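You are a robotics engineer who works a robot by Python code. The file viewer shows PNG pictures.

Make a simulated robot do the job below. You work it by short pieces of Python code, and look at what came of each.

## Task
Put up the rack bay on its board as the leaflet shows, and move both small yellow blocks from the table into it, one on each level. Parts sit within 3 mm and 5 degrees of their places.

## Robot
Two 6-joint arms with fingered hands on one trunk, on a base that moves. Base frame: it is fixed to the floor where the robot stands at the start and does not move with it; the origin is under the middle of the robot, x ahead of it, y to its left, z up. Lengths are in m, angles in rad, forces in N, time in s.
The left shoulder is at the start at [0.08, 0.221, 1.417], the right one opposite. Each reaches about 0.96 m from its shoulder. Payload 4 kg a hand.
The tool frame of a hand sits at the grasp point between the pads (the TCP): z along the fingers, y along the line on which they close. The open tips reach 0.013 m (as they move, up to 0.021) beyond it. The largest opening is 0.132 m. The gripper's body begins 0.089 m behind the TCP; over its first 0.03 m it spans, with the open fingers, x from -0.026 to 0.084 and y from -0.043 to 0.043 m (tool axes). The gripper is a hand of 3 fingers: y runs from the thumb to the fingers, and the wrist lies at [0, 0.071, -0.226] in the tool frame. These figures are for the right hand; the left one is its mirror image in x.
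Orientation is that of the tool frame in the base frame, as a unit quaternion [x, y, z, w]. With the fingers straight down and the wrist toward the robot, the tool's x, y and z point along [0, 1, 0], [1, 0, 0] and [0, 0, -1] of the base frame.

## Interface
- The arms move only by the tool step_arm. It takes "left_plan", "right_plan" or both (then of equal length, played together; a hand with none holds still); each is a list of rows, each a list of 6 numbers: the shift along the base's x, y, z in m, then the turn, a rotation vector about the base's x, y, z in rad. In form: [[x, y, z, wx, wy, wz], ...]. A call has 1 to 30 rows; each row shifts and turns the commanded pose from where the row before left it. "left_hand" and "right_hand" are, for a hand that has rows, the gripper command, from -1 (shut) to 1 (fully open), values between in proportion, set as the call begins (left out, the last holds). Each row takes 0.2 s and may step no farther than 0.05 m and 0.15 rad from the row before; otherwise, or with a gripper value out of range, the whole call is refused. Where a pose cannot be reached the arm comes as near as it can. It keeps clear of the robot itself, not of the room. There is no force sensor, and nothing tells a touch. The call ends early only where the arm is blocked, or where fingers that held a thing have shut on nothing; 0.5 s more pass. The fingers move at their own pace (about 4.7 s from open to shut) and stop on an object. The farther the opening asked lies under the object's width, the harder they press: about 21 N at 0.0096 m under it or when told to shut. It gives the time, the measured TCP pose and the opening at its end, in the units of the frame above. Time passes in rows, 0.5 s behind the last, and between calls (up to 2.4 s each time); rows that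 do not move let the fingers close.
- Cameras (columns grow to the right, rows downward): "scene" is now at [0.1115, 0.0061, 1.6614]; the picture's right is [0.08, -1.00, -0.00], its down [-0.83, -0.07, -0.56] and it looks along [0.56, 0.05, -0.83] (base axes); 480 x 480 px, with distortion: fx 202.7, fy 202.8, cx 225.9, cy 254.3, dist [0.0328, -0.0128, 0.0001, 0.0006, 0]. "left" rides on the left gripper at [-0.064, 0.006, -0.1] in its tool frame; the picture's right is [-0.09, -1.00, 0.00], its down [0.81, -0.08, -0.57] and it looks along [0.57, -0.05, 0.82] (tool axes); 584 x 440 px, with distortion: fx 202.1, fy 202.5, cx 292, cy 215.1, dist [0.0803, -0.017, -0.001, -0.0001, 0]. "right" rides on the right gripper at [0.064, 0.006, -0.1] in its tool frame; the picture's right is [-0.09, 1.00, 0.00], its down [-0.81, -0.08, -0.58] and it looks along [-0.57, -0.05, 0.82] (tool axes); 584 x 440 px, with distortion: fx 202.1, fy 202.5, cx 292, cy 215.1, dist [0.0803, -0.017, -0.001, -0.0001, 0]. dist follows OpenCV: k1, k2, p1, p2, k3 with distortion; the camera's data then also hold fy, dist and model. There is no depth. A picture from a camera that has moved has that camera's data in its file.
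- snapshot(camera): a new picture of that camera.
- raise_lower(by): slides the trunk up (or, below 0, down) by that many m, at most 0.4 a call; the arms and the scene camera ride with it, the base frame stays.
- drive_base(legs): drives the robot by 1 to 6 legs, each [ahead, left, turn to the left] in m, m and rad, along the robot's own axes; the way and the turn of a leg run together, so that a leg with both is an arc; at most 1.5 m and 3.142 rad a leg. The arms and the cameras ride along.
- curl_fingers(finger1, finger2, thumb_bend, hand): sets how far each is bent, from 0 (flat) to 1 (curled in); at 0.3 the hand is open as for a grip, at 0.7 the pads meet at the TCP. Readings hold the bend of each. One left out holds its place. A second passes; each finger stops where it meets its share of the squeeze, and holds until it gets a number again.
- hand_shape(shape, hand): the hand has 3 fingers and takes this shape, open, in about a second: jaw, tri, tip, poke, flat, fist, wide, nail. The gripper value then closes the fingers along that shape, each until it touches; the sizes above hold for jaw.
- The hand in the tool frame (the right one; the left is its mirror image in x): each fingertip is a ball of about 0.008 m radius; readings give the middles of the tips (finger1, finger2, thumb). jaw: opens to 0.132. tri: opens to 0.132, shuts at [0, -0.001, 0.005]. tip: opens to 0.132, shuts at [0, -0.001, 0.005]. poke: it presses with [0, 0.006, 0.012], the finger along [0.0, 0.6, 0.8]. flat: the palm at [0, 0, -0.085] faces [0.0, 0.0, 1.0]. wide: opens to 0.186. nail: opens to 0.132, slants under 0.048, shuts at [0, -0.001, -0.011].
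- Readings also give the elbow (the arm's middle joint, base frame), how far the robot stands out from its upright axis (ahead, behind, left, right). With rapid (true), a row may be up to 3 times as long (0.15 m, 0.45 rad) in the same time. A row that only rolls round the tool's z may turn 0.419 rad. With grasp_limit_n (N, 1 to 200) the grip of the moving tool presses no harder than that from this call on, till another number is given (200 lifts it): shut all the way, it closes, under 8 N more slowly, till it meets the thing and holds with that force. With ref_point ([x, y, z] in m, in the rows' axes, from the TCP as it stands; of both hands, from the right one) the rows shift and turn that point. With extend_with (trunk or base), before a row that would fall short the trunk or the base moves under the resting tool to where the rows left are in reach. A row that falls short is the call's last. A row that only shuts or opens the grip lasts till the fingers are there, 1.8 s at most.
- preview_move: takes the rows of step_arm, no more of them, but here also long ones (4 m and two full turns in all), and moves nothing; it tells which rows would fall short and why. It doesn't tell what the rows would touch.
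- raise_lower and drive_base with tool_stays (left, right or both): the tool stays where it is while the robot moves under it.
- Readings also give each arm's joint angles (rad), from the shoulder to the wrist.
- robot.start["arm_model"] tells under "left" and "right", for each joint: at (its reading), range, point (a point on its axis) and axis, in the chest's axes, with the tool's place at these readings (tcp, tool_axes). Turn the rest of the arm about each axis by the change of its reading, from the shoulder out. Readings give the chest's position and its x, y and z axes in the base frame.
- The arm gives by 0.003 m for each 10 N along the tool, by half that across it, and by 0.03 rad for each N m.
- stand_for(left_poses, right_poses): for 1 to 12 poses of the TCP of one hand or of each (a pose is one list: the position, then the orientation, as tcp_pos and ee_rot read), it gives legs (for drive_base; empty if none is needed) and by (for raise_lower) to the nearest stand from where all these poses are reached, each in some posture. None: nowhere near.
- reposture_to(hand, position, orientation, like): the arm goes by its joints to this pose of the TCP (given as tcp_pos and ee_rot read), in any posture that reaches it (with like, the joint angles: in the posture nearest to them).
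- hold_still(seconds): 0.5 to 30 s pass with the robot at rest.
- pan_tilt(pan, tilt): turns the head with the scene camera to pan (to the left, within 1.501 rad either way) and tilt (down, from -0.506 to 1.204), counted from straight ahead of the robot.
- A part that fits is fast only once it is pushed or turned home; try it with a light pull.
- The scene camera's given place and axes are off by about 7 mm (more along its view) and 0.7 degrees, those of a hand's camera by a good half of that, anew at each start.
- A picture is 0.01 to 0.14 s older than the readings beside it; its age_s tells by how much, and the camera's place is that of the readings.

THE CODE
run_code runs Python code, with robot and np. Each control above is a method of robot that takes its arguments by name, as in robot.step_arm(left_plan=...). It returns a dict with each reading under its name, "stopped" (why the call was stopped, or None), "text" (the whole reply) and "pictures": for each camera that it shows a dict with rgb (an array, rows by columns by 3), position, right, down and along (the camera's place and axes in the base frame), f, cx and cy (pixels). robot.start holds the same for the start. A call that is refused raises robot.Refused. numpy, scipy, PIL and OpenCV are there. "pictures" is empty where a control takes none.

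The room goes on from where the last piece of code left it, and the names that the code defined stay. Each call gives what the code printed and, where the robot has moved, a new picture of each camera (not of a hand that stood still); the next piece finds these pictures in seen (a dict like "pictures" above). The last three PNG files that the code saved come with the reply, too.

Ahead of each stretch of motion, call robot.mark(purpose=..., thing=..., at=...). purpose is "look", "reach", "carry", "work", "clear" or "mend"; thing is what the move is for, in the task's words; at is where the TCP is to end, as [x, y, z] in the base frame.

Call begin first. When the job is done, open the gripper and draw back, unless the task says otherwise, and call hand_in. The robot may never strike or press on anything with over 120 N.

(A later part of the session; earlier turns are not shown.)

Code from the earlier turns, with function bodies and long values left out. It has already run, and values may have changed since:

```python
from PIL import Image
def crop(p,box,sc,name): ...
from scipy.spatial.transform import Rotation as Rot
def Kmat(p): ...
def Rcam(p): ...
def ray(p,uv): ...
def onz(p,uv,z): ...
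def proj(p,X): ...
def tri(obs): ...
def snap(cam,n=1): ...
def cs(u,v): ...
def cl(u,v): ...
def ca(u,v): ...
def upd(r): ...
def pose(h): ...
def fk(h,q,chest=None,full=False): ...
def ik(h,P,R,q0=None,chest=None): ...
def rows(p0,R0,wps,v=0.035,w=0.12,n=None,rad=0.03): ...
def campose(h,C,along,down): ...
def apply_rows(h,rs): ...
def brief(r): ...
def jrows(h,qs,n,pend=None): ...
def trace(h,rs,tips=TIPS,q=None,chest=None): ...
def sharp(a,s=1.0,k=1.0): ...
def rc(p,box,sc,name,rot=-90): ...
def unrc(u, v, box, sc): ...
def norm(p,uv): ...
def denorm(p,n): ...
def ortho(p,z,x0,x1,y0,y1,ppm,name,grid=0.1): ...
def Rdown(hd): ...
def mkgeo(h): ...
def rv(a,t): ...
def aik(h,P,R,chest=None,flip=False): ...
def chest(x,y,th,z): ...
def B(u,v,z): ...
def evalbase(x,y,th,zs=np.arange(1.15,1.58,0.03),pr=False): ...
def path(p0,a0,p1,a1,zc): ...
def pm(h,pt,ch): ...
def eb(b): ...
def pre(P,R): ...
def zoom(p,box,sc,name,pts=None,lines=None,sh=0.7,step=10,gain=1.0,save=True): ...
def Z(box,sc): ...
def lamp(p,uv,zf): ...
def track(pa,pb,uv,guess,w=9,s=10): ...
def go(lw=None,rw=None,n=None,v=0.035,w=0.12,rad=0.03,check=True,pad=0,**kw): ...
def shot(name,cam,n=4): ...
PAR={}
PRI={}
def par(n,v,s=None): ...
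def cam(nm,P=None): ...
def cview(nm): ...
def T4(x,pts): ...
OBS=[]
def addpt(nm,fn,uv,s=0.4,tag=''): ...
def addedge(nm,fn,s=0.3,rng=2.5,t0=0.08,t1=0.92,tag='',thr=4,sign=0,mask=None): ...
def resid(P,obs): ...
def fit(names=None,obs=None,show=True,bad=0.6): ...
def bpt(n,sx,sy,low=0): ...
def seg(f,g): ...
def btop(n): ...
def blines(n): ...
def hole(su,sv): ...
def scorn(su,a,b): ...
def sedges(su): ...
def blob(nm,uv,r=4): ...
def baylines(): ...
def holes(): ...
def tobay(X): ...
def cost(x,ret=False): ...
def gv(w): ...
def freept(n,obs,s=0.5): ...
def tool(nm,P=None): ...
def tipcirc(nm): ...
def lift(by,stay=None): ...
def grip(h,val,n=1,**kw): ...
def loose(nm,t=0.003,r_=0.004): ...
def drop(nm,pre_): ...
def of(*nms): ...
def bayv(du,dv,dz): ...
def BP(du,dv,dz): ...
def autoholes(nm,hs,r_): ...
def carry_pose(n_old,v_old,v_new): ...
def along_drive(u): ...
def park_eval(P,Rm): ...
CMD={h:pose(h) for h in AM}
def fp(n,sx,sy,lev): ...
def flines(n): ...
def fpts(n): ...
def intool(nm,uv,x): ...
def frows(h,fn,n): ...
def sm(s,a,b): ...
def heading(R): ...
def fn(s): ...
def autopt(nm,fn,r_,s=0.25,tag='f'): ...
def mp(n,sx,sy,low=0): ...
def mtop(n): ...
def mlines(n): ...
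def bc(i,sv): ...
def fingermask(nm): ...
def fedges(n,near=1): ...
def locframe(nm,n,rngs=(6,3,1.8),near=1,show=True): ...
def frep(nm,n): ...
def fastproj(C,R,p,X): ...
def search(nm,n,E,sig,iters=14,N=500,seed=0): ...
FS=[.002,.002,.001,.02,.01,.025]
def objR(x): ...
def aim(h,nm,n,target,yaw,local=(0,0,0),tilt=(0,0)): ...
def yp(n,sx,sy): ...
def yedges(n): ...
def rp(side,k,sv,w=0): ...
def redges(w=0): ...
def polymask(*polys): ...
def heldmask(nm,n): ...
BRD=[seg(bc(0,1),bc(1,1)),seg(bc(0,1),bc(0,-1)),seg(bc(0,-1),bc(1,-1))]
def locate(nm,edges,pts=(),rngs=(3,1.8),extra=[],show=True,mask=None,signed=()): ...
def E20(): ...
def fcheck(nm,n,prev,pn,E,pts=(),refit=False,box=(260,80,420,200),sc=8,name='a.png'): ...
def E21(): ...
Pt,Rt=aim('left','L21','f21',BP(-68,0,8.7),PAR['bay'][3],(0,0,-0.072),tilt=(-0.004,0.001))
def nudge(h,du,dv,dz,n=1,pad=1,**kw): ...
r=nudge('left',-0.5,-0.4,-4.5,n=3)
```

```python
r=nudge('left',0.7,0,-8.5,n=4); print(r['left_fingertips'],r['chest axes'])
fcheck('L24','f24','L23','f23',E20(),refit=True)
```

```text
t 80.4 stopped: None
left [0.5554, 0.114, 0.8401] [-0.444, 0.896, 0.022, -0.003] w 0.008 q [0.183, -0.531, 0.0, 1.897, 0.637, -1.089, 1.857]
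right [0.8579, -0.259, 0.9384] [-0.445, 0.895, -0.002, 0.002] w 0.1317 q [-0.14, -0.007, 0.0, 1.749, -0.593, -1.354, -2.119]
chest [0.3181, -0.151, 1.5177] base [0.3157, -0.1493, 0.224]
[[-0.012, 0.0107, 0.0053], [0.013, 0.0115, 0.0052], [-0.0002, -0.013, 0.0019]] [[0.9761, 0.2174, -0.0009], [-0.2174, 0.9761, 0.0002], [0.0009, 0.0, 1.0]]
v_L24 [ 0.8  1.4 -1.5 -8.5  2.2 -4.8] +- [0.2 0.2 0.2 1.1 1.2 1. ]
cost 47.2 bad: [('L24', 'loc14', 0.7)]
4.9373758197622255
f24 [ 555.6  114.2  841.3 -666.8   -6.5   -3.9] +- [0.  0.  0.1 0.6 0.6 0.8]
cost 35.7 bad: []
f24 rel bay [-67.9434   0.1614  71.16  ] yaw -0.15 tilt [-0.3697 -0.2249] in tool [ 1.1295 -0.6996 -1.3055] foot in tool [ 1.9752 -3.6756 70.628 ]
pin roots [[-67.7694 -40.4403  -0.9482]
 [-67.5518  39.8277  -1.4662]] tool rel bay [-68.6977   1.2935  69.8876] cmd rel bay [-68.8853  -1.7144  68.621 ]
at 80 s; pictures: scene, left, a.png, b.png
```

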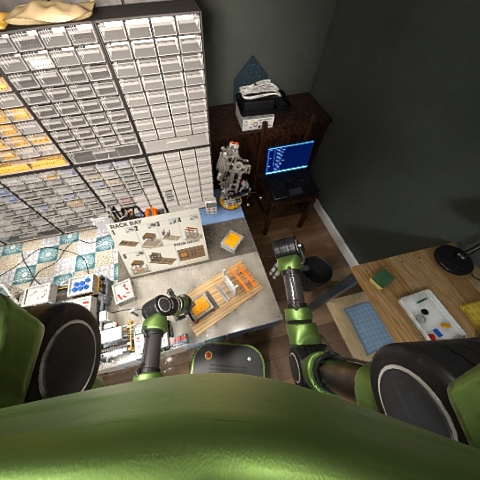

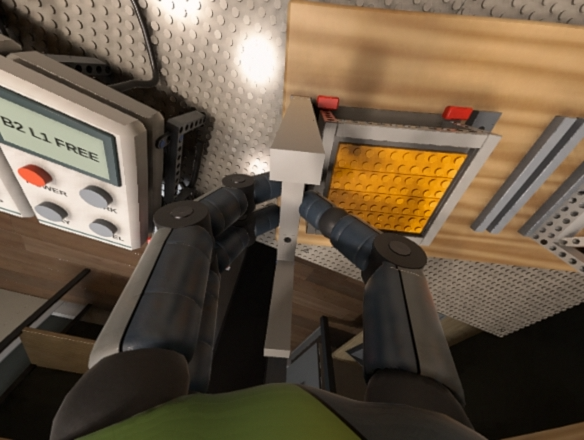

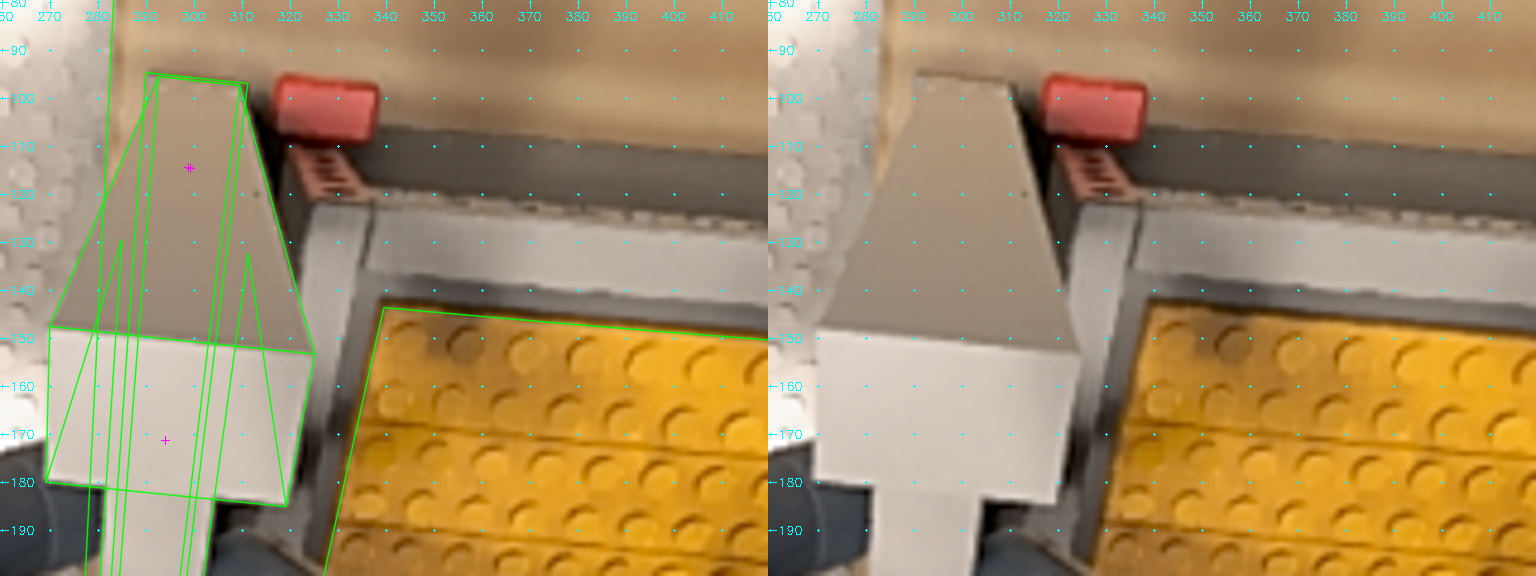

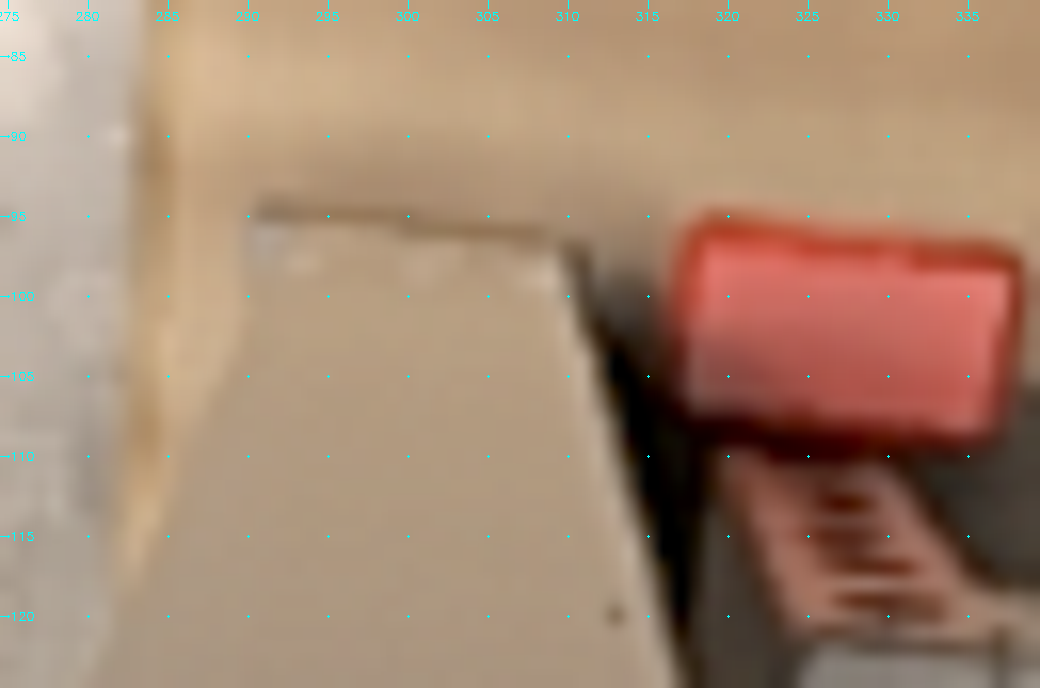

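```python
r=nudge('left',0,0,-3.5,n=2); print(r['left_fingertips'],r['chest axes'])
fcheck('L25','f25','L24','f24',E20(),refit=True)
```

```text
t 81.4 stopped: None
left [0.5554, 0.1146, 0.8402] [-0.443, 0.896, 0.021, -0.002] w 0.0079 q [0.182, -0.527, 0.0, 1.892, 0.637, -1.084, 1.857]
right [0.8552, -0.2595, 0.9391] [-0.444, 0.896, -0.002, 0.003] w 0.1317 q [-0.14, -0.007, 0.0, 1.747, -0.593, -1.354, -2.119]
chest [0.3167, -0.1519, 1.5181] base [0.3156, -0.1493, 0.224]
[[-0.012, 0.0107, 0.0053], [0.013, 0.0115, 0.0052], [-0.0002, -0.013, 0.0019]] [[0.976, 0.2176, 0.0001], [-0.2176, 0.976, 0.0004], [0.0, -0.0004, 1.0]]
v_L25 [ 0.9  1.1 -0.9 -8.9  0.2 -3.9] +- [0.2 0.2 0.2 1.1 1.2 0.9]
cost 44.5 bad: [('L25', 'loc14', 0.7), ('L25', 'loc15', 0.7)]
4.863811736403535
f25 [ 555.7  114.1  841.2 -664.6   -8.4   -1.8] +- [0.  0.  0.1 0.6 0.6 0.9]
cost 41.8 bad: []
f25 rel bay [-67.7818   0.179   71.0697] yaw -0.03 tilt [-0.4801 -0.1058] in tool [ 1.1683 -0.5076 -2.2582] foot in tool [ 2.2359 -3.2444 69.6819]
pin roots [[-67.6681 -40.5611  -0.9606]
 [-67.6288  39.7061  -1.6332]] tool rel bay [-68.3795   1.3573  68.8389] cmd rel bay [-68.8853  -1.7144  65.121 ]
at 81 s; pictures: scene, a.png, b.png
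```

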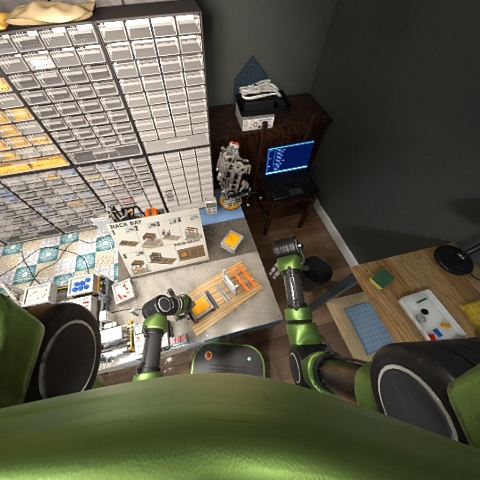

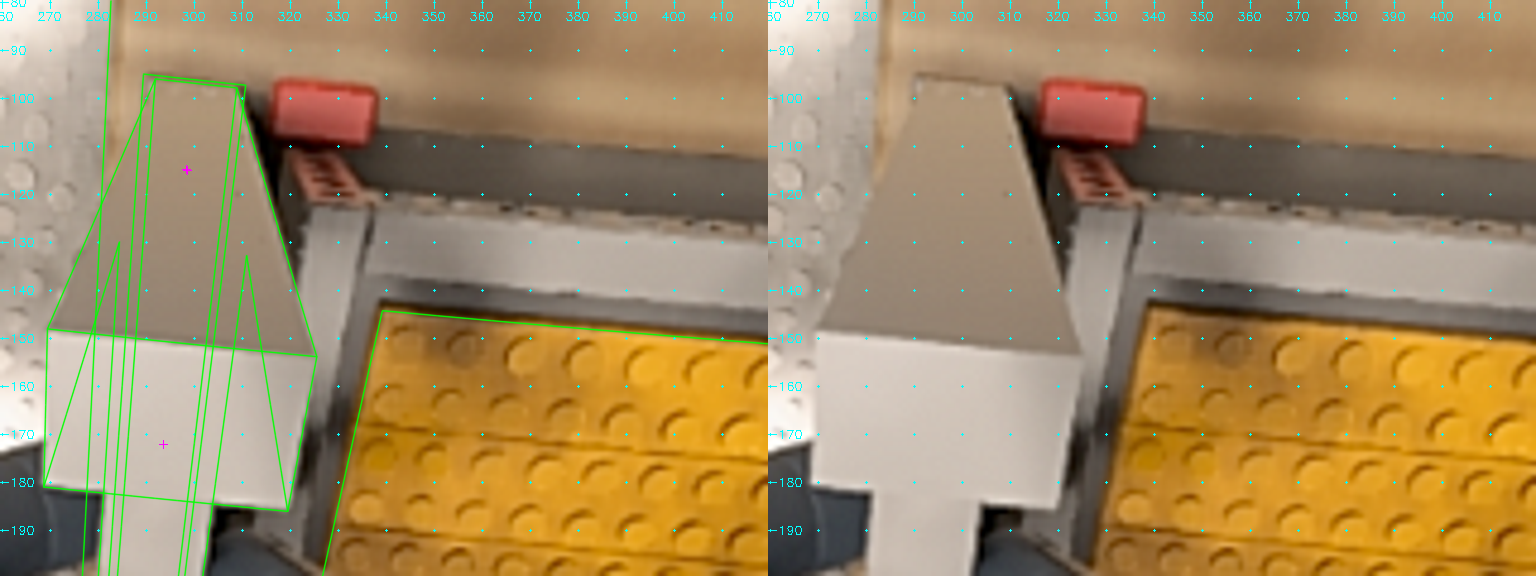

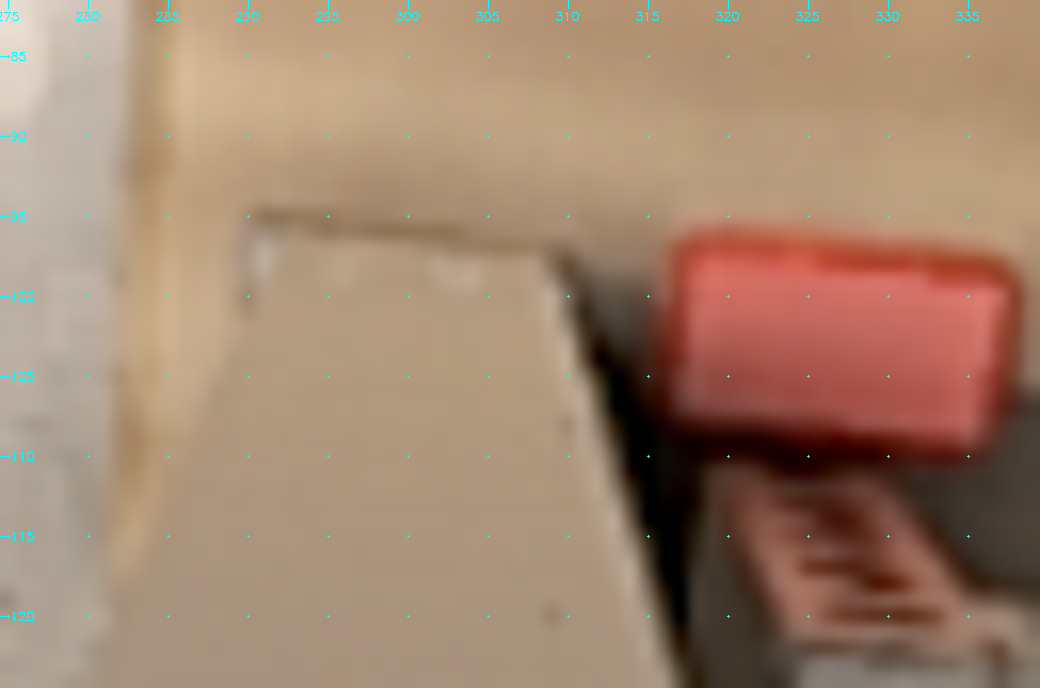

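```python
robot.mark(purpose='work',thing='side frame (first), light pull',at=BP(-68,0,73).tolist())
r=nudge('left',0,0,8.0,n=3); print(r['left_fingertips'],r['chest axes'])
fcheck('L26','f26','L25','f25',E20(),refit=True)
```

```text
t 82.3 stopped: None
left [0.555, 0.115, 0.8413] [-0.442, 0.897, 0.023, -0.005] w 0.0077 q [0.182, -0.531, 0.0, 1.901, 0.634, -1.093, 1.864]
right [0.857, -0.2585, 0.9381] [-0.445, 0.895, -0.001, 0.002] w 0.1317 q [-0.14, -0.007, 0.0, 1.749, -0.593, -1.356, -2.119]
chest [0.319, -0.1501, 1.5182] base [0.3157, -0.1493, 0.224]
[[-0.0121, 0.0098, 0.0056], [0.013, 0.0115, 0.0052], [-0.0002, -0.013, 0.0019]] [[0.9761, 0.2173, -0.0014], [-0.2173, 0.9761, -0.0002], [0.0013, 0.0005, 1.0]]
v_L26 [ 0.6  1.  -1.1 -9.4  0.9 -3.9] +- [0.2 0.2 0.2 1.1 1.2 0.9]
cost 39.4 bad: [('L26', 'loc14', 0.7)]
4.9792019312575695
f26 [ 555.6  114.2  841.3 -665.9   -7.1   -2.4] +- [0.  0.  0.1 0.7 0.6 0.9]
cost 48.5 bad: []
f26 rel bay [-67.8596   0.1818  71.1796] yaw -0.10 tilt [-0.405  -0.1385] in tool [ 1.0525 -0.8301 -0.7477] foot in tool [ 1.7914 -3.8171 71.1865]
pin roots [[-67.7576 -40.464   -0.9039]
 [-67.6136  39.8039  -1.4713]] tool rel bay [-68.7245   1.2316  70.4683] cmd rel bay [-68.8853  -1.7144  73.121 ]
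at 82 s; pictures: scene, a.png, b.png
```

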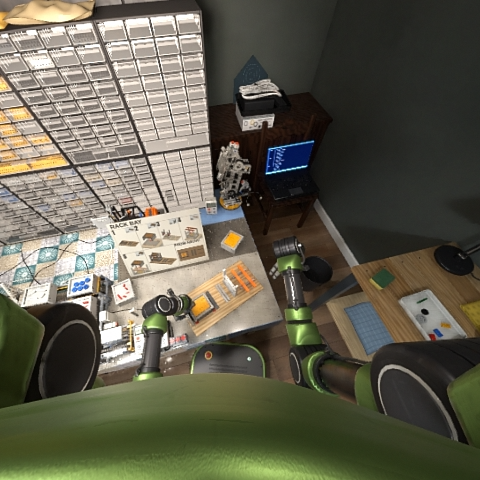

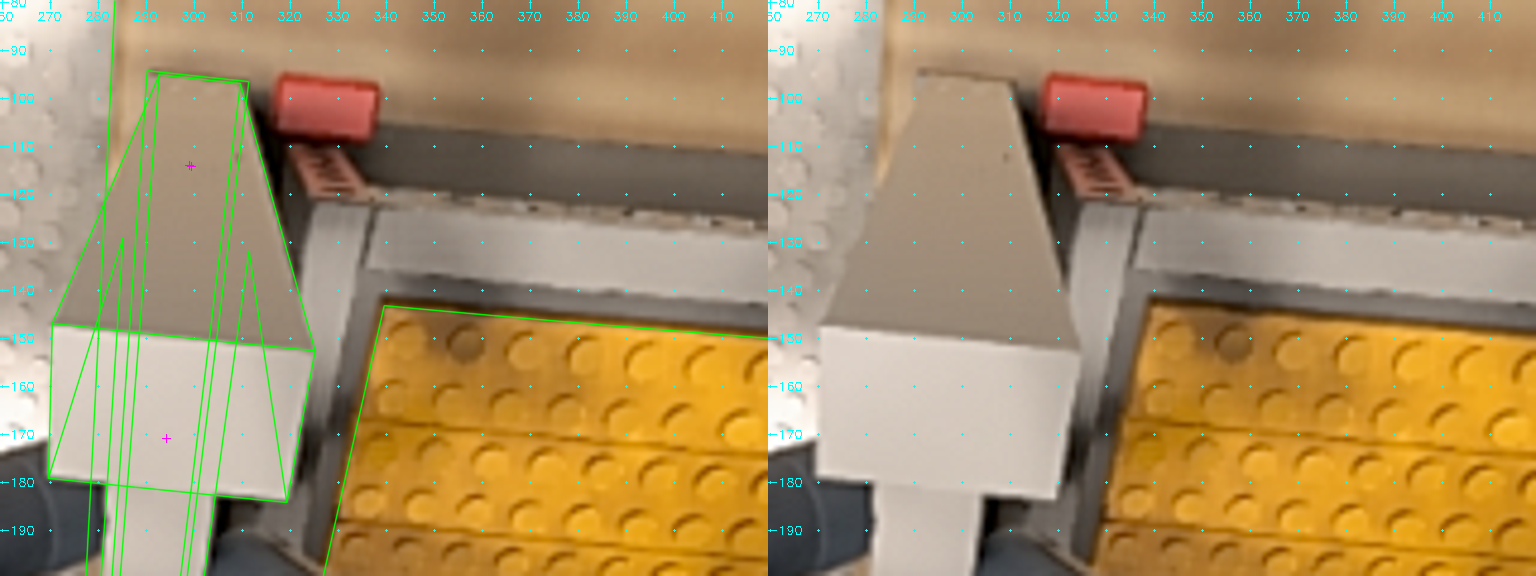

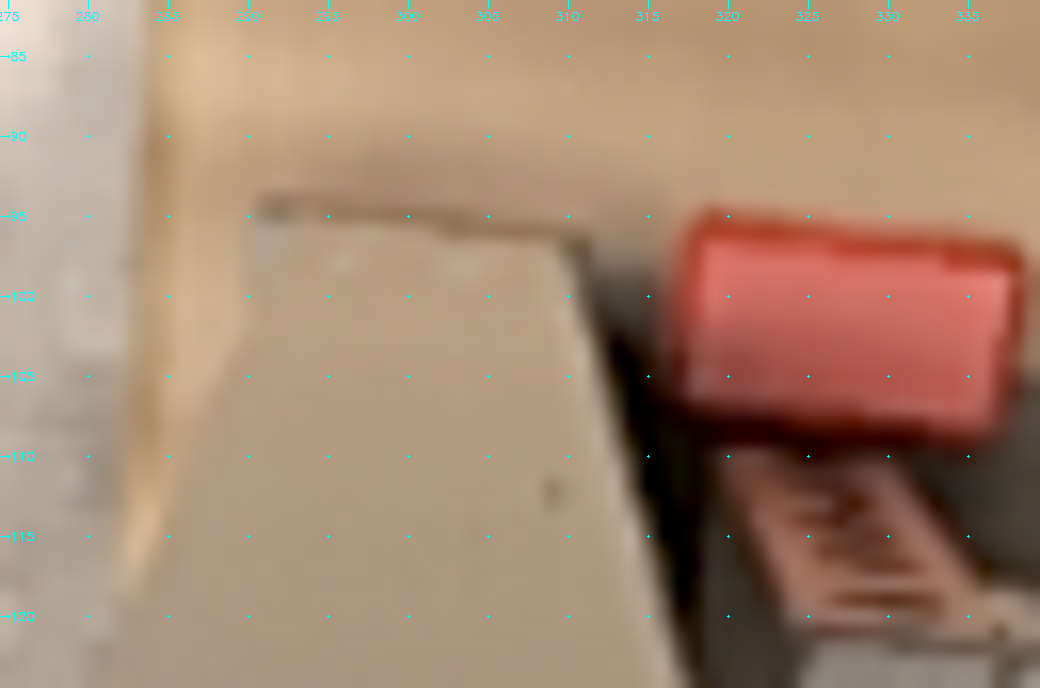

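```python
r=nudge('left',0,0,1.1,n=1); print(r['left_fingertips'],r['chest axes'])
fcheck('L27','f27','L26','f26',E20(),refit=True)
```

```text
t 82.8 stopped: None
left [0.5545, 0.1147, 0.8415] [-0.442, 0.897, 0.022, -0.005] w 0.0075 q [0.182, -0.531, 0.0, 1.901, 0.635, -1.094, 1.864]
right [0.8569, -0.2587, 0.9383] [-0.445, 0.895, -0.001, 0.002] w 0.1317 q [-0.14, -0.007, 0.0, 1.749, -0.593, -1.356, -2.119]
chest [0.3188, -0.1504, 1.5184] base [0.3157, -0.1493, 0.224]
[[-0.0121, 0.0098, 0.0056], [0.013, 0.0115, 0.0052], [0.0, -0.0134, 0.0039]] [[0.9761, 0.2174, -0.0012], [-0.2174, 0.9761, -0.0001], [0.0012, 0.0004, 1.0]]
v_L27 [ 1.2  1.4 -1.2 -9.6  0.8 -5.2] +- [0.2 0.2 0.2 1.1 1.2 0.9]
cost 35.9 bad: [('L27', 'loc14', 0.6)]
4.990540642572634
f27 [ 555.7  114.1  841.3 -665.1   -7.3   -3.1] +- [0.  0.  0.1 0.6 0.6 0.8]
cost 42.1 bad: []
f27 rel bay [-67.8017   0.1448  71.1347] yaw -0.06 tilt [-0.4168 -0.1769] in tool [ 1.1558 -0.9213 -0.5246] foot in tool [ 1.7994 -3.9483 71.4088]
pin roots [[-67.6201 -40.5158  -0.9403]
 [-67.5373  39.752   -1.5242]] tool rel bay [-68.7481   1.297   70.6483] cmd rel bay [-68.8853  -1.7144  74.221 ]
at 83 s; pictures: scene, a.png, b.png
```

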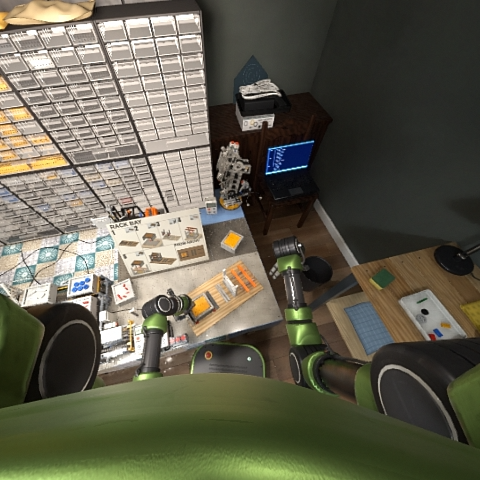

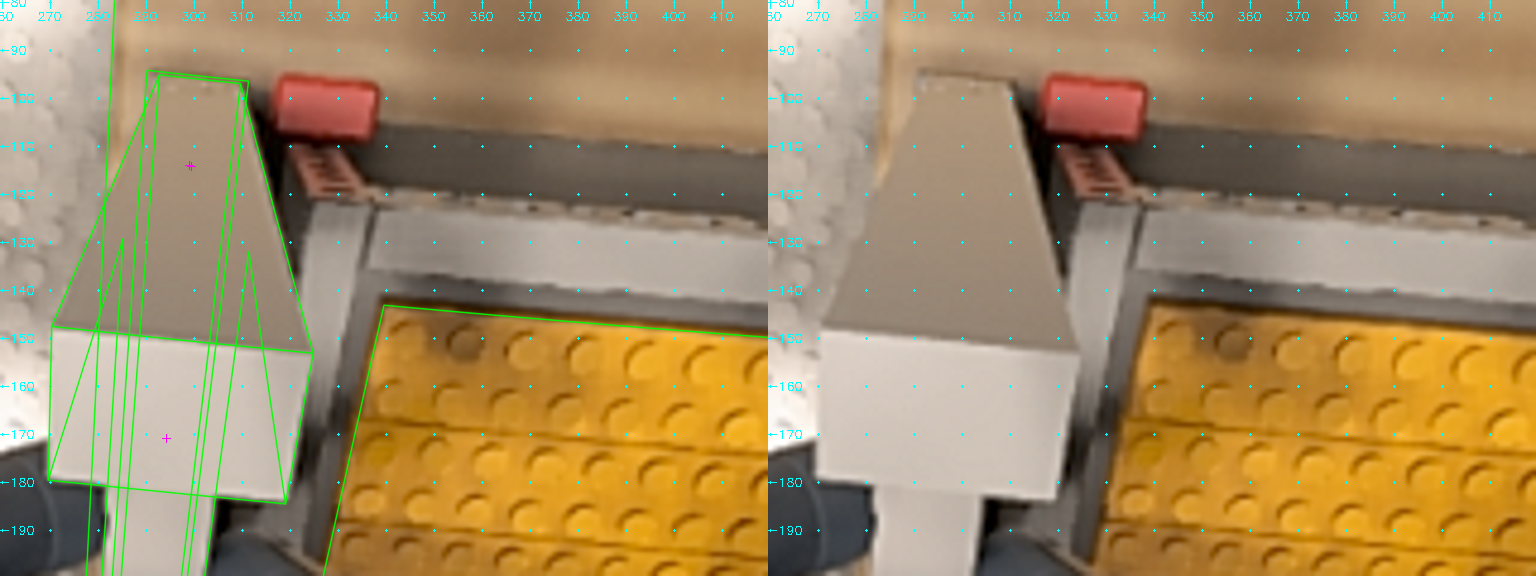

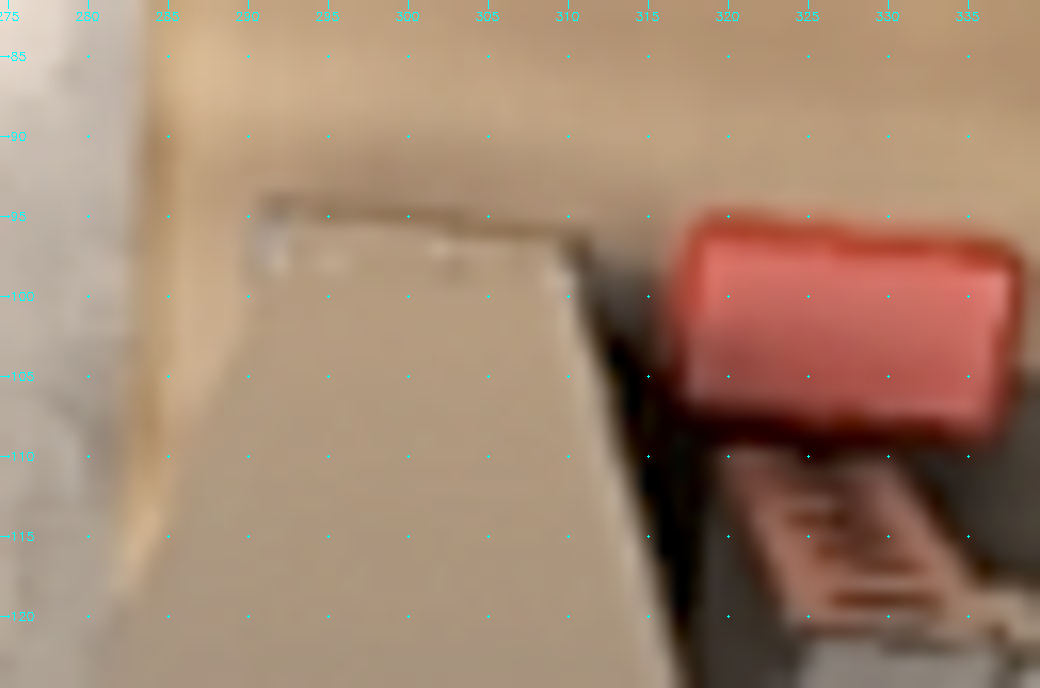

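```python
robot.mark(purpose='clear',thing='side frame (first)',at=BP(-68,0,108).tolist())
grip('left',gv(0.03))
Rg=Rdown(np.degrees(PAR['bay'][3])+180); print(tobay(PAR['fr2'][:3]))
robot.mark(purpose='reach',thing='side frame (second)',at=BP(175,-1,73).tolist())
p0,R0=CMD['left']
r=go(lw=[(p0+[0,0,0.036],R0),(BP(175,-1,110),Rg),(BP(175,-1,73),Rg)],v=0.028,rad=0.014); print(r['left_fingertips'])
par('frA',np.r_[BP(-68,0,71.4),PAR['bay'][3]])
def E28(): return sedges(1)+[yedges('blkA')[2],yedges('blkA')[1],btop('blkA')[2],mtop('bm2')[2],mtop('bm1')[2],mtop('bm1')[3],mtop('bm2')[3],BRD[0]]+redges()
fcheck('L28','f28','L27','f27',E28(),[(hole(1,1),7.5)],refit=True,box=(200,70,400,270),sc=6.2)
```

```text
t 84.0 stopped: None
left [0.5549, 0.1143, 0.8433] [-0.442, 0.897, 0.023, -0.005] w 0.03 q [0.183, -0.532, 0.0, 1.908, 0.634, -1.096, 1.866]
right [0.8567, -0.2587, 0.9382] [-0.445, 0.895, -0.001, 0.002] w 0.1317 q [-0.14, -0.007, 0.0, 1.749, -0.593, -1.356, -2.119]
chest [0.3188, -0.1497, 1.5182] base [0.3157, -0.1493, 0.224]
[[-0.012, 0.0231, 0.005], [0.0116, 0.0228, 0.0053], [-0.0004, -0.0234, 0.0041]] [0.61, 0.61, 0.61]
[176.1752   0.2154  71.4213]
t 87.2 stopped: None
left [0.7477, -0.0361, 0.8423] [-0.439, 0.898, 0.001, 0.0] w 0.0302 q [-0.438, -0.063, 0.0, 1.531, 0.37, -0.855, 2.541]
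right [0.8566, -0.2589, 0.9381] [-0.445, 0.895, -0.001, 0.002] w 0.1317 q [-0.14, -0.01, 0.0, 1.752, -0.593, -1.356, -2.119]
chest [0.3196, -0.1508, 1.5177] base [0.3157, -0.1493, 0.224]
[[-0.012, 0.0231, 0.005], [0.0116, 0.0228, 0.0053], [-0.0004, -0.0234, 0.0041]]
v_L28 [-1.3  2.3  0.3 -8.5 -7.8 -3.9] +- [0.3 0.3 0.1 1.5 1.5 0.4]
cost 128.9 bad: [('L28', 'loc6', 0.7), ('L28', 'loc9', 0.8), ('L28', 'loc13', 1.0), ('L28', 'loc14', 0.9)]
4.766638540620746
f28 [ 746.4  -34.9  841.9 -663.9   -0.2   -9.9] +- [0.  0.  0.1 0.7 0.6 0.8]
cost 37.4 bad: []
f28 rel bay [174.2288   0.3792  71.7241] yaw 0.01 tilt [-0.0086 -0.5668] in tool [ 0.7823 -0.9845  0.7353] foot in tool [ 0.8885 -0.9487 72.7352]
pin roots [[174.954  -39.7665  -0.6356]
 [174.9352  40.5035  -0.6476]] tool rel bay [173.2367   1.1606  72.4502] cmd rel bay [175.  -1.  73.]
at 87 s; pictures: scene, left, a.png, b.png
```

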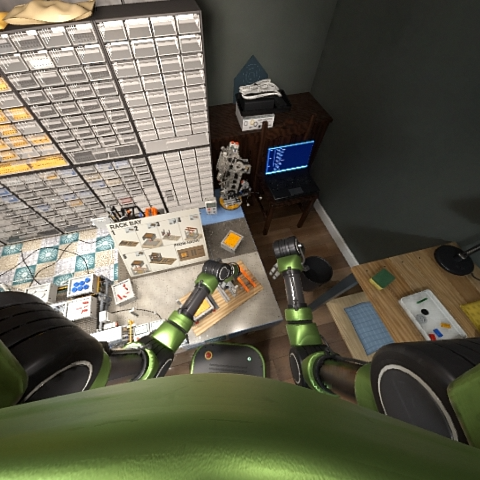

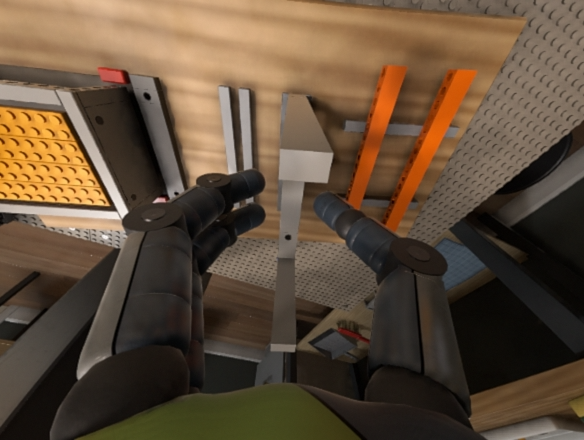

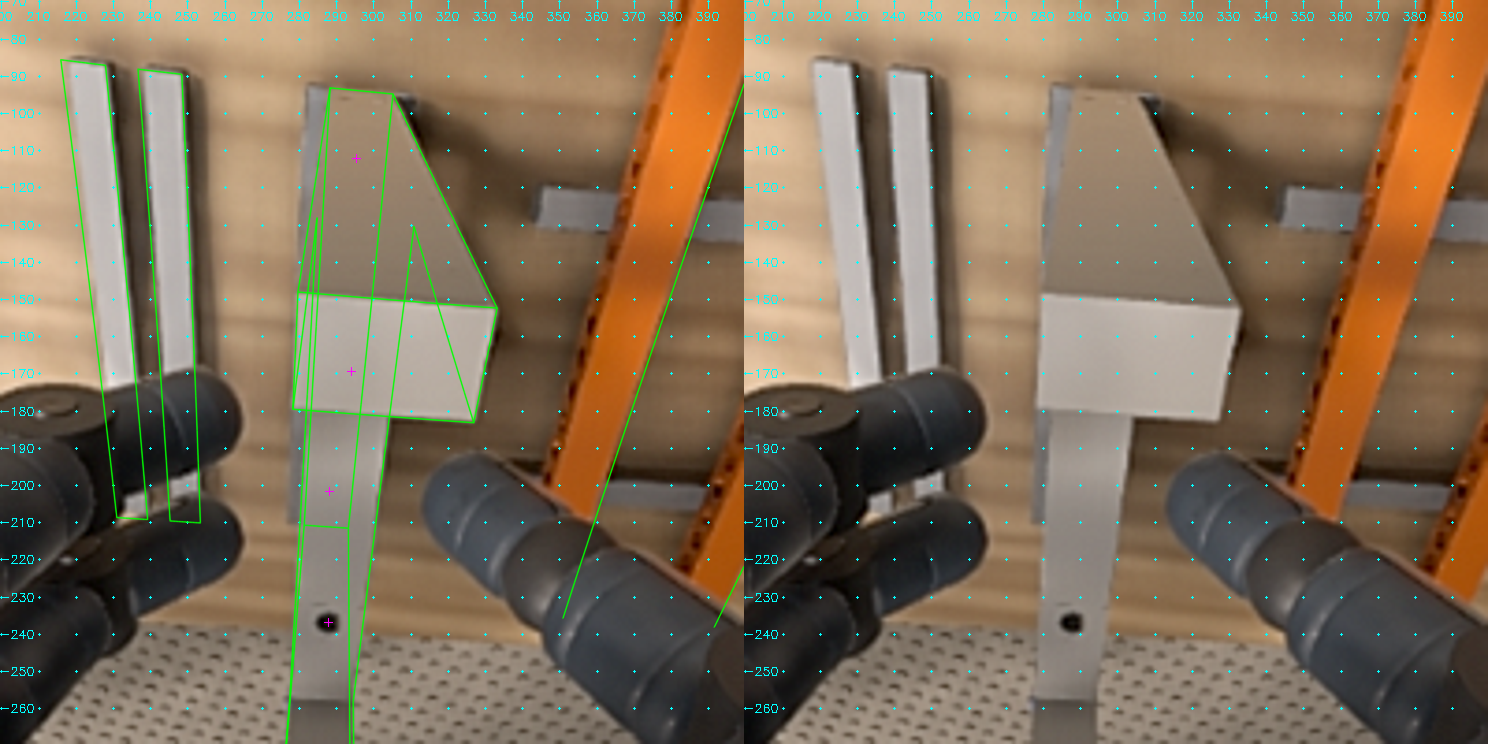

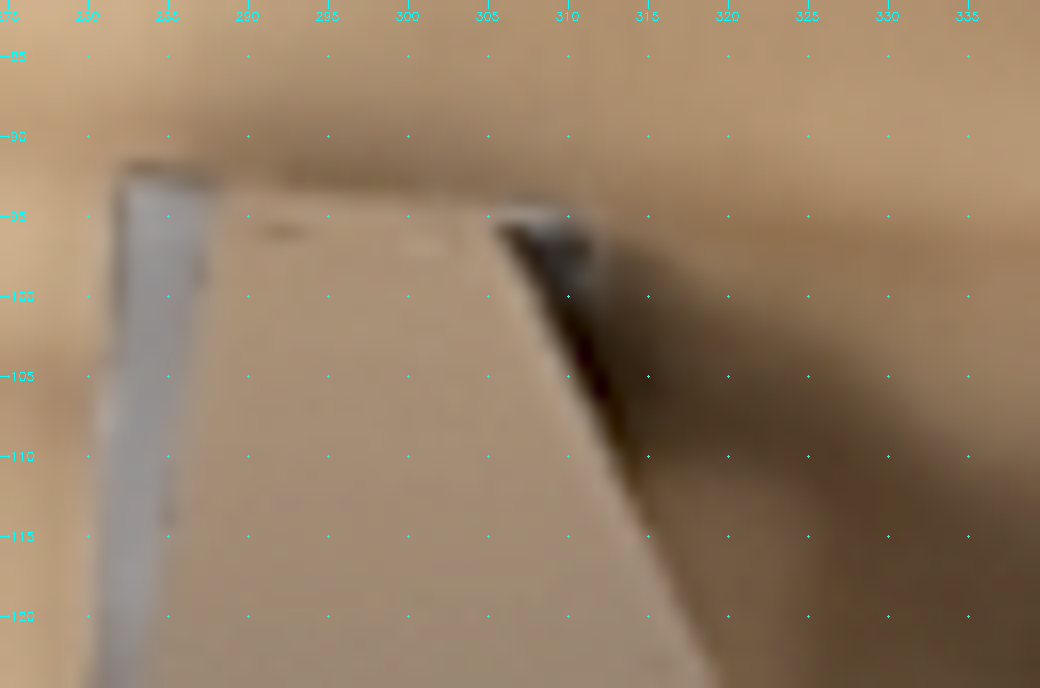

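```python
r=nudge('left',0.3,-0.5,-1.8,n=1,pad=5,left_hand=-1); print(r['left_fingertips'])
shot('L29','left',4); loose('L29'); par('f29',carry_pose('f28','L28','L29')); search('L29','f29',fedges('f29'),FS); locframe('L29','f29',rngs=(1.6,)); frep('L29','f29')
T,R=tool('L29'); it=R.T@(PAR['f29'][:3]-T)
if -0.0028<it[2]<0.0002:
    robot.mark(purpose='carry',thing='side frame (second)',at=BP(68,0,72).tolist())
    p0,R0=CMD['left']; Rt=Rot.from_rotvec(bayv(0,1,0)*1000*np.radians(2.2))*R0
    r=go(lw=[(p0+[0,0,0.023],R0),(BP(76,-2,94),Rt)],v=0.018,rad=0.008); print(r['left_fingertips'])
    shot('L30','left',8); loose('L30')
# refresh the landmark model
PAR['rdim'][[0,4]]=[0.130,0]; PAR['v_L28']=PAR['v_L18'].copy(); loose('L28')
locate('L28',E28(),[(hole(1,1),7.5)],rngs=(3.5,2),mask=heldmask('L28','f28'))
GL=lambda:[n for n in PAR if not(n[0]=='f' and n[1:].isdigit()) and n not in ('v_L21','v_L22','v_L24','v_L25','v_L26','v_L27','v_L29','v_L30','v_L9','v_L10','frA')]
GO=lambda:[o for o in OBS if not o[5].startswith('fr') and o[5]!='brd1' and 'v_'+o[0] in GL()]
loose('L23'); fit(names=GL(),obs=GO(),show=['he_left','he_right','bay','sdim','fdim','ydim','rdim','brd','blkA','v_L28','v_L23','v_L20','mdim'],bad=0.9)
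for n_ in ('blkA','bm1','bm2'): print(n_,tobay(PAR[n_][:3]))
```

```text
t 88.8 stopped: None
left [0.7478, -0.0361, 0.8396] [-0.439, 0.898, 0.001, 0.0] w 0.0103 q [-0.438, -0.061, 0.0, 1.52, 0.372, -0.846, 2.538]
right [0.8568, -0.2588, 0.9381] [-0.445, 0.895, -0.001, 0.002] w 0.1317 q [-0.14, -0.009, 0.0, 1.752, -0.593, -1.356, -2.119]
chest [0.3197, -0.1508, 1.5177] base [0.3157, -0.1493, 0.224]
[[-0.0128, 0.0104, 0.0048], [0.0117, 0.0112, 0.0056], [0.0003, -0.012, 0.0032]]
f29 [ 746.6  -35.9  842.6 -659.    -3.3  -21.3] +- [0.  0.  0.1 0.7 0.7 0.8]
cost 128.0 bad: [('L29', 'fr13', 5.9)]
f29 rel bay [175.0068  -0.2363  72.4202] yaw 0.30 tilt [-0.1901 -1.2177] in tool [ 0.5658 -0.3573 -2.7889] foot in tool [ 0.9258 -2.0761 69.1897]
pin roots [[176.752  -40.6027   0.2009]
 [176.3398  39.6658  -0.0655]] tool rel bay [174.6398   0.3327  69.6333] cmd rel bay [175.3  -1.5  71.2]
t 91.1 stopped: None
left [0.6697, 0.0261, 0.8643] [-0.439, 0.898, 0.016, -0.008] w 0.0102 q [-0.295, -0.283, 0.0, 1.805, 0.419, -0.988, 2.419]
right [0.8569, -0.2587, 0.9381] [-0.445, 0.895, -0.001, 0.002] w 0.1317 q [-0.14, -0.009, 0.0, 1.751, -0.593, -1.356, -2.119]
chest [0.3194, -0.1507, 1.5177] base [0.3157, -0.1493, 0.224]
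[[-0.0128, 0.0104, 0.0048], [0.0117, 0.0112, 0.0056], [0.0003, -0.012, 0.0032]]
v_L28 [ 1.4  0.1  0.3  0.6  2.1 -4.9] +- [0.3 0.3 0.1 1.5 1.5 0.4]
cost 72.7 bad: [('L28', 'loc1', 1.0), ('L28', 'loc13', 0.7)]
he_left [ 2.2  0.6 -3.2 -0.7 -6.6  8.6] +- [0.5 0.7 0.9 1.1 1.5 1.8]
he_right [-0.7  1.9  5.4  2.5  3.6  1.8] +- [1.2 1.2 1.5 2.4 2.6 2.6]
bay [ 608.9   72.2  770.  -664. ] +- [0.6 0.5 1.1 2.1]
sdim [67.9 40.1  7.7 52. ] +- [0.1 0.1 0.  0.1]
blkA [ 608.3   72.5  809.  -666.5] +- [0.6 0.5 1.1 2.4]
fdim [ 6.3 51.9 55.9 72.  24.  -4.1 44.1] +- [0.1 0.1 0.2 4.  0.1 0.1 0.1]
mdim [72.1  6.5  8. ] +- [0.2 0.1 3. ]
brd [-81.7 317.4  99.1  -9.8] +- [0.2 0.8 0.2 0.3]
v_L20 [ 0.5  0.1 -1.3 -6.5  0.5 -0.8] +- [0.9 1.  0.6 2.  2.1 1.3]
ydim [39.8 31.9 -0.6] +- [0.1 0.1 0.1]
rdim [130.    3.2  11.1  51.8  -0.1 176. ] +- [0.3 0.1 0.1 0.1 0.2 2. ]
v_L23 [-0.5  0.2 -0.6 -4.7  0.8 -4.4] +- [0.9 1.  0.6 1.8 2.1 1.3]
v_L28 [ 1.2  0.2  0.7  0.1  1.4 -4.4] +- [1.1 1.  0.5 2.2 2.5 1.1]
cost 749.6 bad: [('L0', 'foot', 1.1), ('L11', 'bc', 1.4), ('L16', 'f', 0.9), ('L16', 'm', 1.1), ('L17', 'c', 1.3), ('L17', 'c', 1.3), ('L28', 'loc1', 0.9)]
blkA [-0.6076 -0.1045 38.988 ]
bm1 [238.702    0.3499   9.3652]
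bm2 [282.835    0.4873   9.433 ]
at 91 s; pictures: scene, left
```

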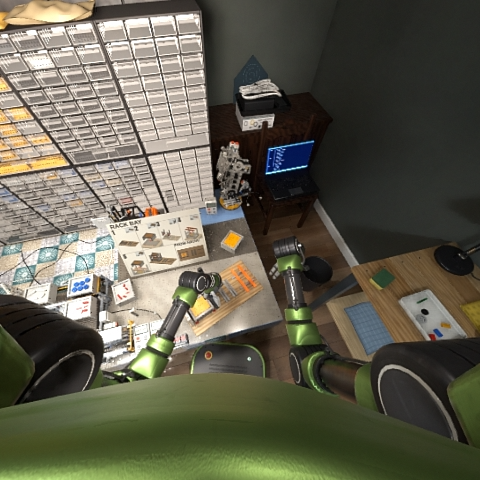

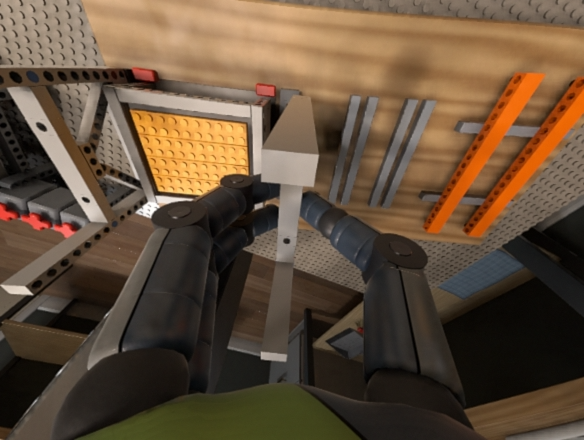

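```python
def locframe(nm,n,rngs=(1.8,),near=1,show=True):
    for rng_ in rngs:
        drop(nm,'fr')
        for i,(e,a,b_) in enumerate(fedges(n,near)): addedge(nm,e,tag='fr%d'%i,rng=rng_,t0=a,t1=b_)
        autopt(nm,fp(n,0,-near,'hole'),6,tag='frh')
        fit(names=[n],obs=[o for o in of(nm) if o[5].startswith('fr')],show=show and rng_==rngs[-1])
def E30(): return yedges('blkA')+[btop('blkA')[0],btop('blkA')[3],mtop('bm1')[2],mtop('bm1')[3],mtop('bm1')[0],BRD[0]]+redges()+redges(1)
nm='L30'; PAR['v_L30']=PAR['v_L28'].copy(); par('f30',carry_pose('f29','L29',nm)); search(nm,'f30',fedges('f30'),np.array(FS)*[1,1,1,1,1,1.5])
locate(nm,E30()+[sedges(1)[1],sedges(1)[0]],rngs=(3.5,2,1.5),mask=heldmask(nm,'f30'))
PRI['rdim']=(PAR['rdim'].copy(),np.array([1e-4]*5+[.002])); fit(names=['v_L30','rdim'],obs=[o for o in of(nm) if o[5].startswith('loc')])
search(nm,'f30',fedges('f30'),FS); locframe(nm,'f30',rngs=(2,1.5)); frep(nm,'f30')
par('frA',np.r_[BP(-68,0,71.4),PAR['bay'][3],0,0])
zoom(cview(nm),(0,50,470,370),3.2,'a.png',step=20,lines=flines('f30')+baylines()+flines('frA')+[e(PAR) for e in E30()],pts=holes()+fpts('f30')+fpts('frA'),gain=1.3)
zoom(cview(nm),(265,78,330,121),16,'b.png',gain=1.4,step=5);
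```

```text
v_L30 [ 1.3 -0.9  1.   1.2  0.4 -2. ] +- [0.3 0.3 0.1 1.5 1.4 0.5]
cost 106.2 bad: [('L30', 'loc26', 1.0)]
v_L30 [ 1.4 -0.9  0.9  1.5  0.9 -1.9] +- [0.3 0.3 0.1 1.4 1.4 0.5]
rdim [129.9   3.3  11.1  51.9  -0.3 175.8] +- [0.1 0.1 0.1 0.1 0.1 0.1]
cost 96.9 bad: [('L30', 'loc24', 0.7), ('L30', 'loc26', 1.0)]
f30 [ 668.7   24.9  867.8 -667.5   -6.4  -19.9] +- [0.  0.  0.1 0.6 0.5 0.8]
cost 37.1 bad: [('L30', 'fr9', 0.7)]
f30 rel bay [76.2203 -0.3651 97.7697] yaw -0.20 tilt [-0.3668 -1.1423] in tool [ 0.5201 -0.0117 -3.2591] foot in tool [ 1.0444 -4.123  68.6215]
pin roots [[ 77.5105 -40.9763  26.0425]
 [ 77.7977  39.3141  25.5285]] tool rel bay [76.0879  0.1579 94.5138] cmd rel bay [76.0635 -1.972  94.1449]
at 91 s; pictures: a.png, b.png
```

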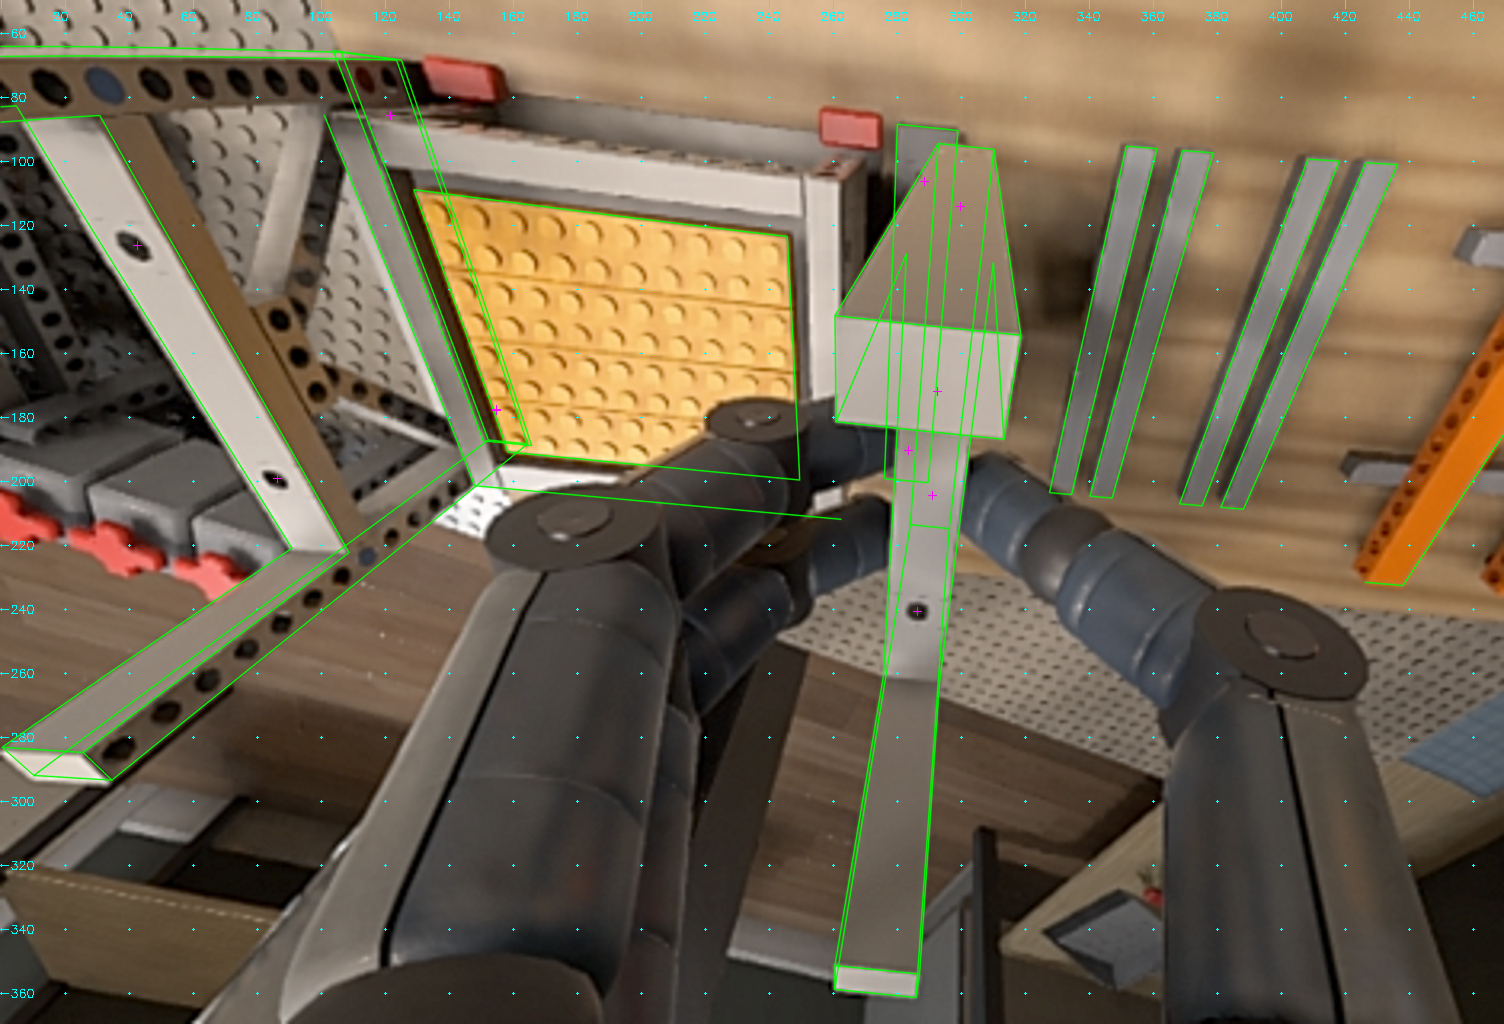

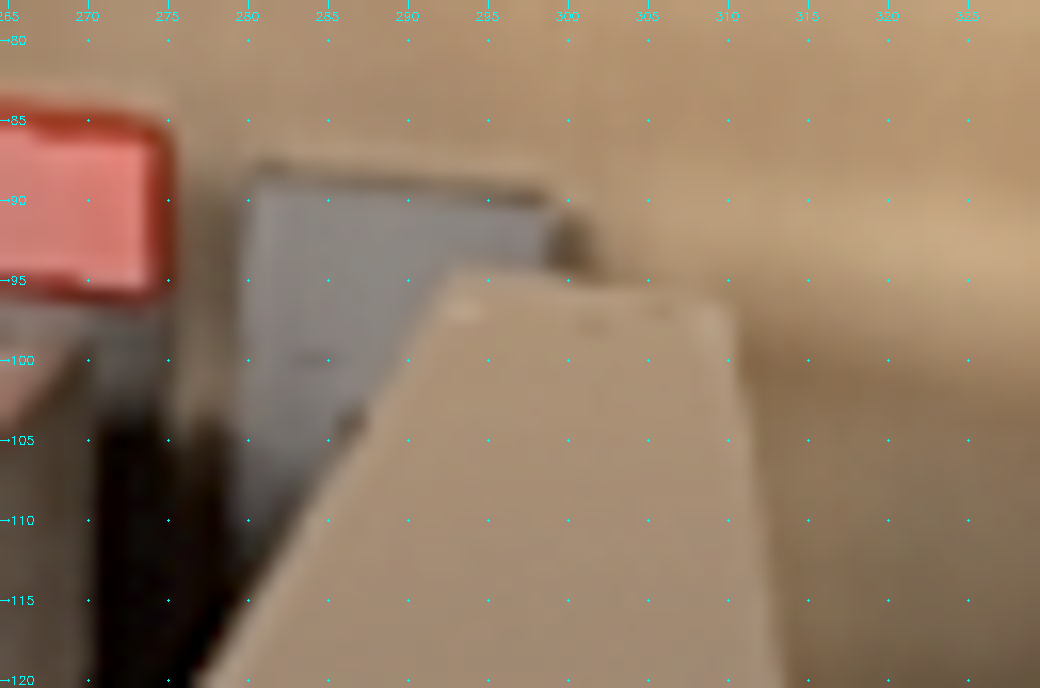

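```python
Pt,Rt=aim('left','L30','f30',BP(68,-0.2,9.8),PAR['bay'][3],(0,0,-0.072),tilt=(-0.002,0))
r=go(lw=[(Pt+[0,0,0.005],Rt),(Pt,Rt)],n=5,pad=1,rad=0.003)
fcheck('L31','f31','L30','f30',E30(),box=(230,70,390,190))
```

```text
t 92.4 stopped: None
left [0.6621, 0.0294, 0.8475] [-0.439, 0.898, 0.025, -0.008] w 0.0102 q [-0.288, -0.29, 0.0, 1.765, 0.419, -0.956, 2.393]
right [0.8567, -0.2587, 0.9381] [-0.445, 0.895, -0.001, 0.002] w 0.1317 q [-0.14, -0.009, 0.0, 1.751, -0.593, -1.356, -2.119]
chest [0.3192, -0.1507, 1.5177] base [0.3157, -0.1493, 0.224]
v_L31 [ 1.1 -0.7  0.9  1.4 -0.4 -4.9] +- [0.2 0.2 0.1 1.2 1.2 0.5]
cost 76.6 bad: [('L31', 'loc9', 0.6), ('L31', 'loc22', 0.7), ('L31', 'loc24', 0.7)]
f31 rel bay [67.7576 -0.2637 81.7068] yaw -0.21 tilt [ 0.0903 -0.189 ] in tool [ 0.5113 -0.0104 -3.2553] foot in tool [ 1.0356 -4.1217 68.6253]
pin roots [[ 67.847  -40.2972   9.6441]
 [ 68.1441  39.9948   9.7706]] tool rel bay [67.5726  0.2765 78.4615] cmd rel bay [67.7765 -1.6491 78.1807]
at 92 s; pictures: scene, left, a.png, b.png
```

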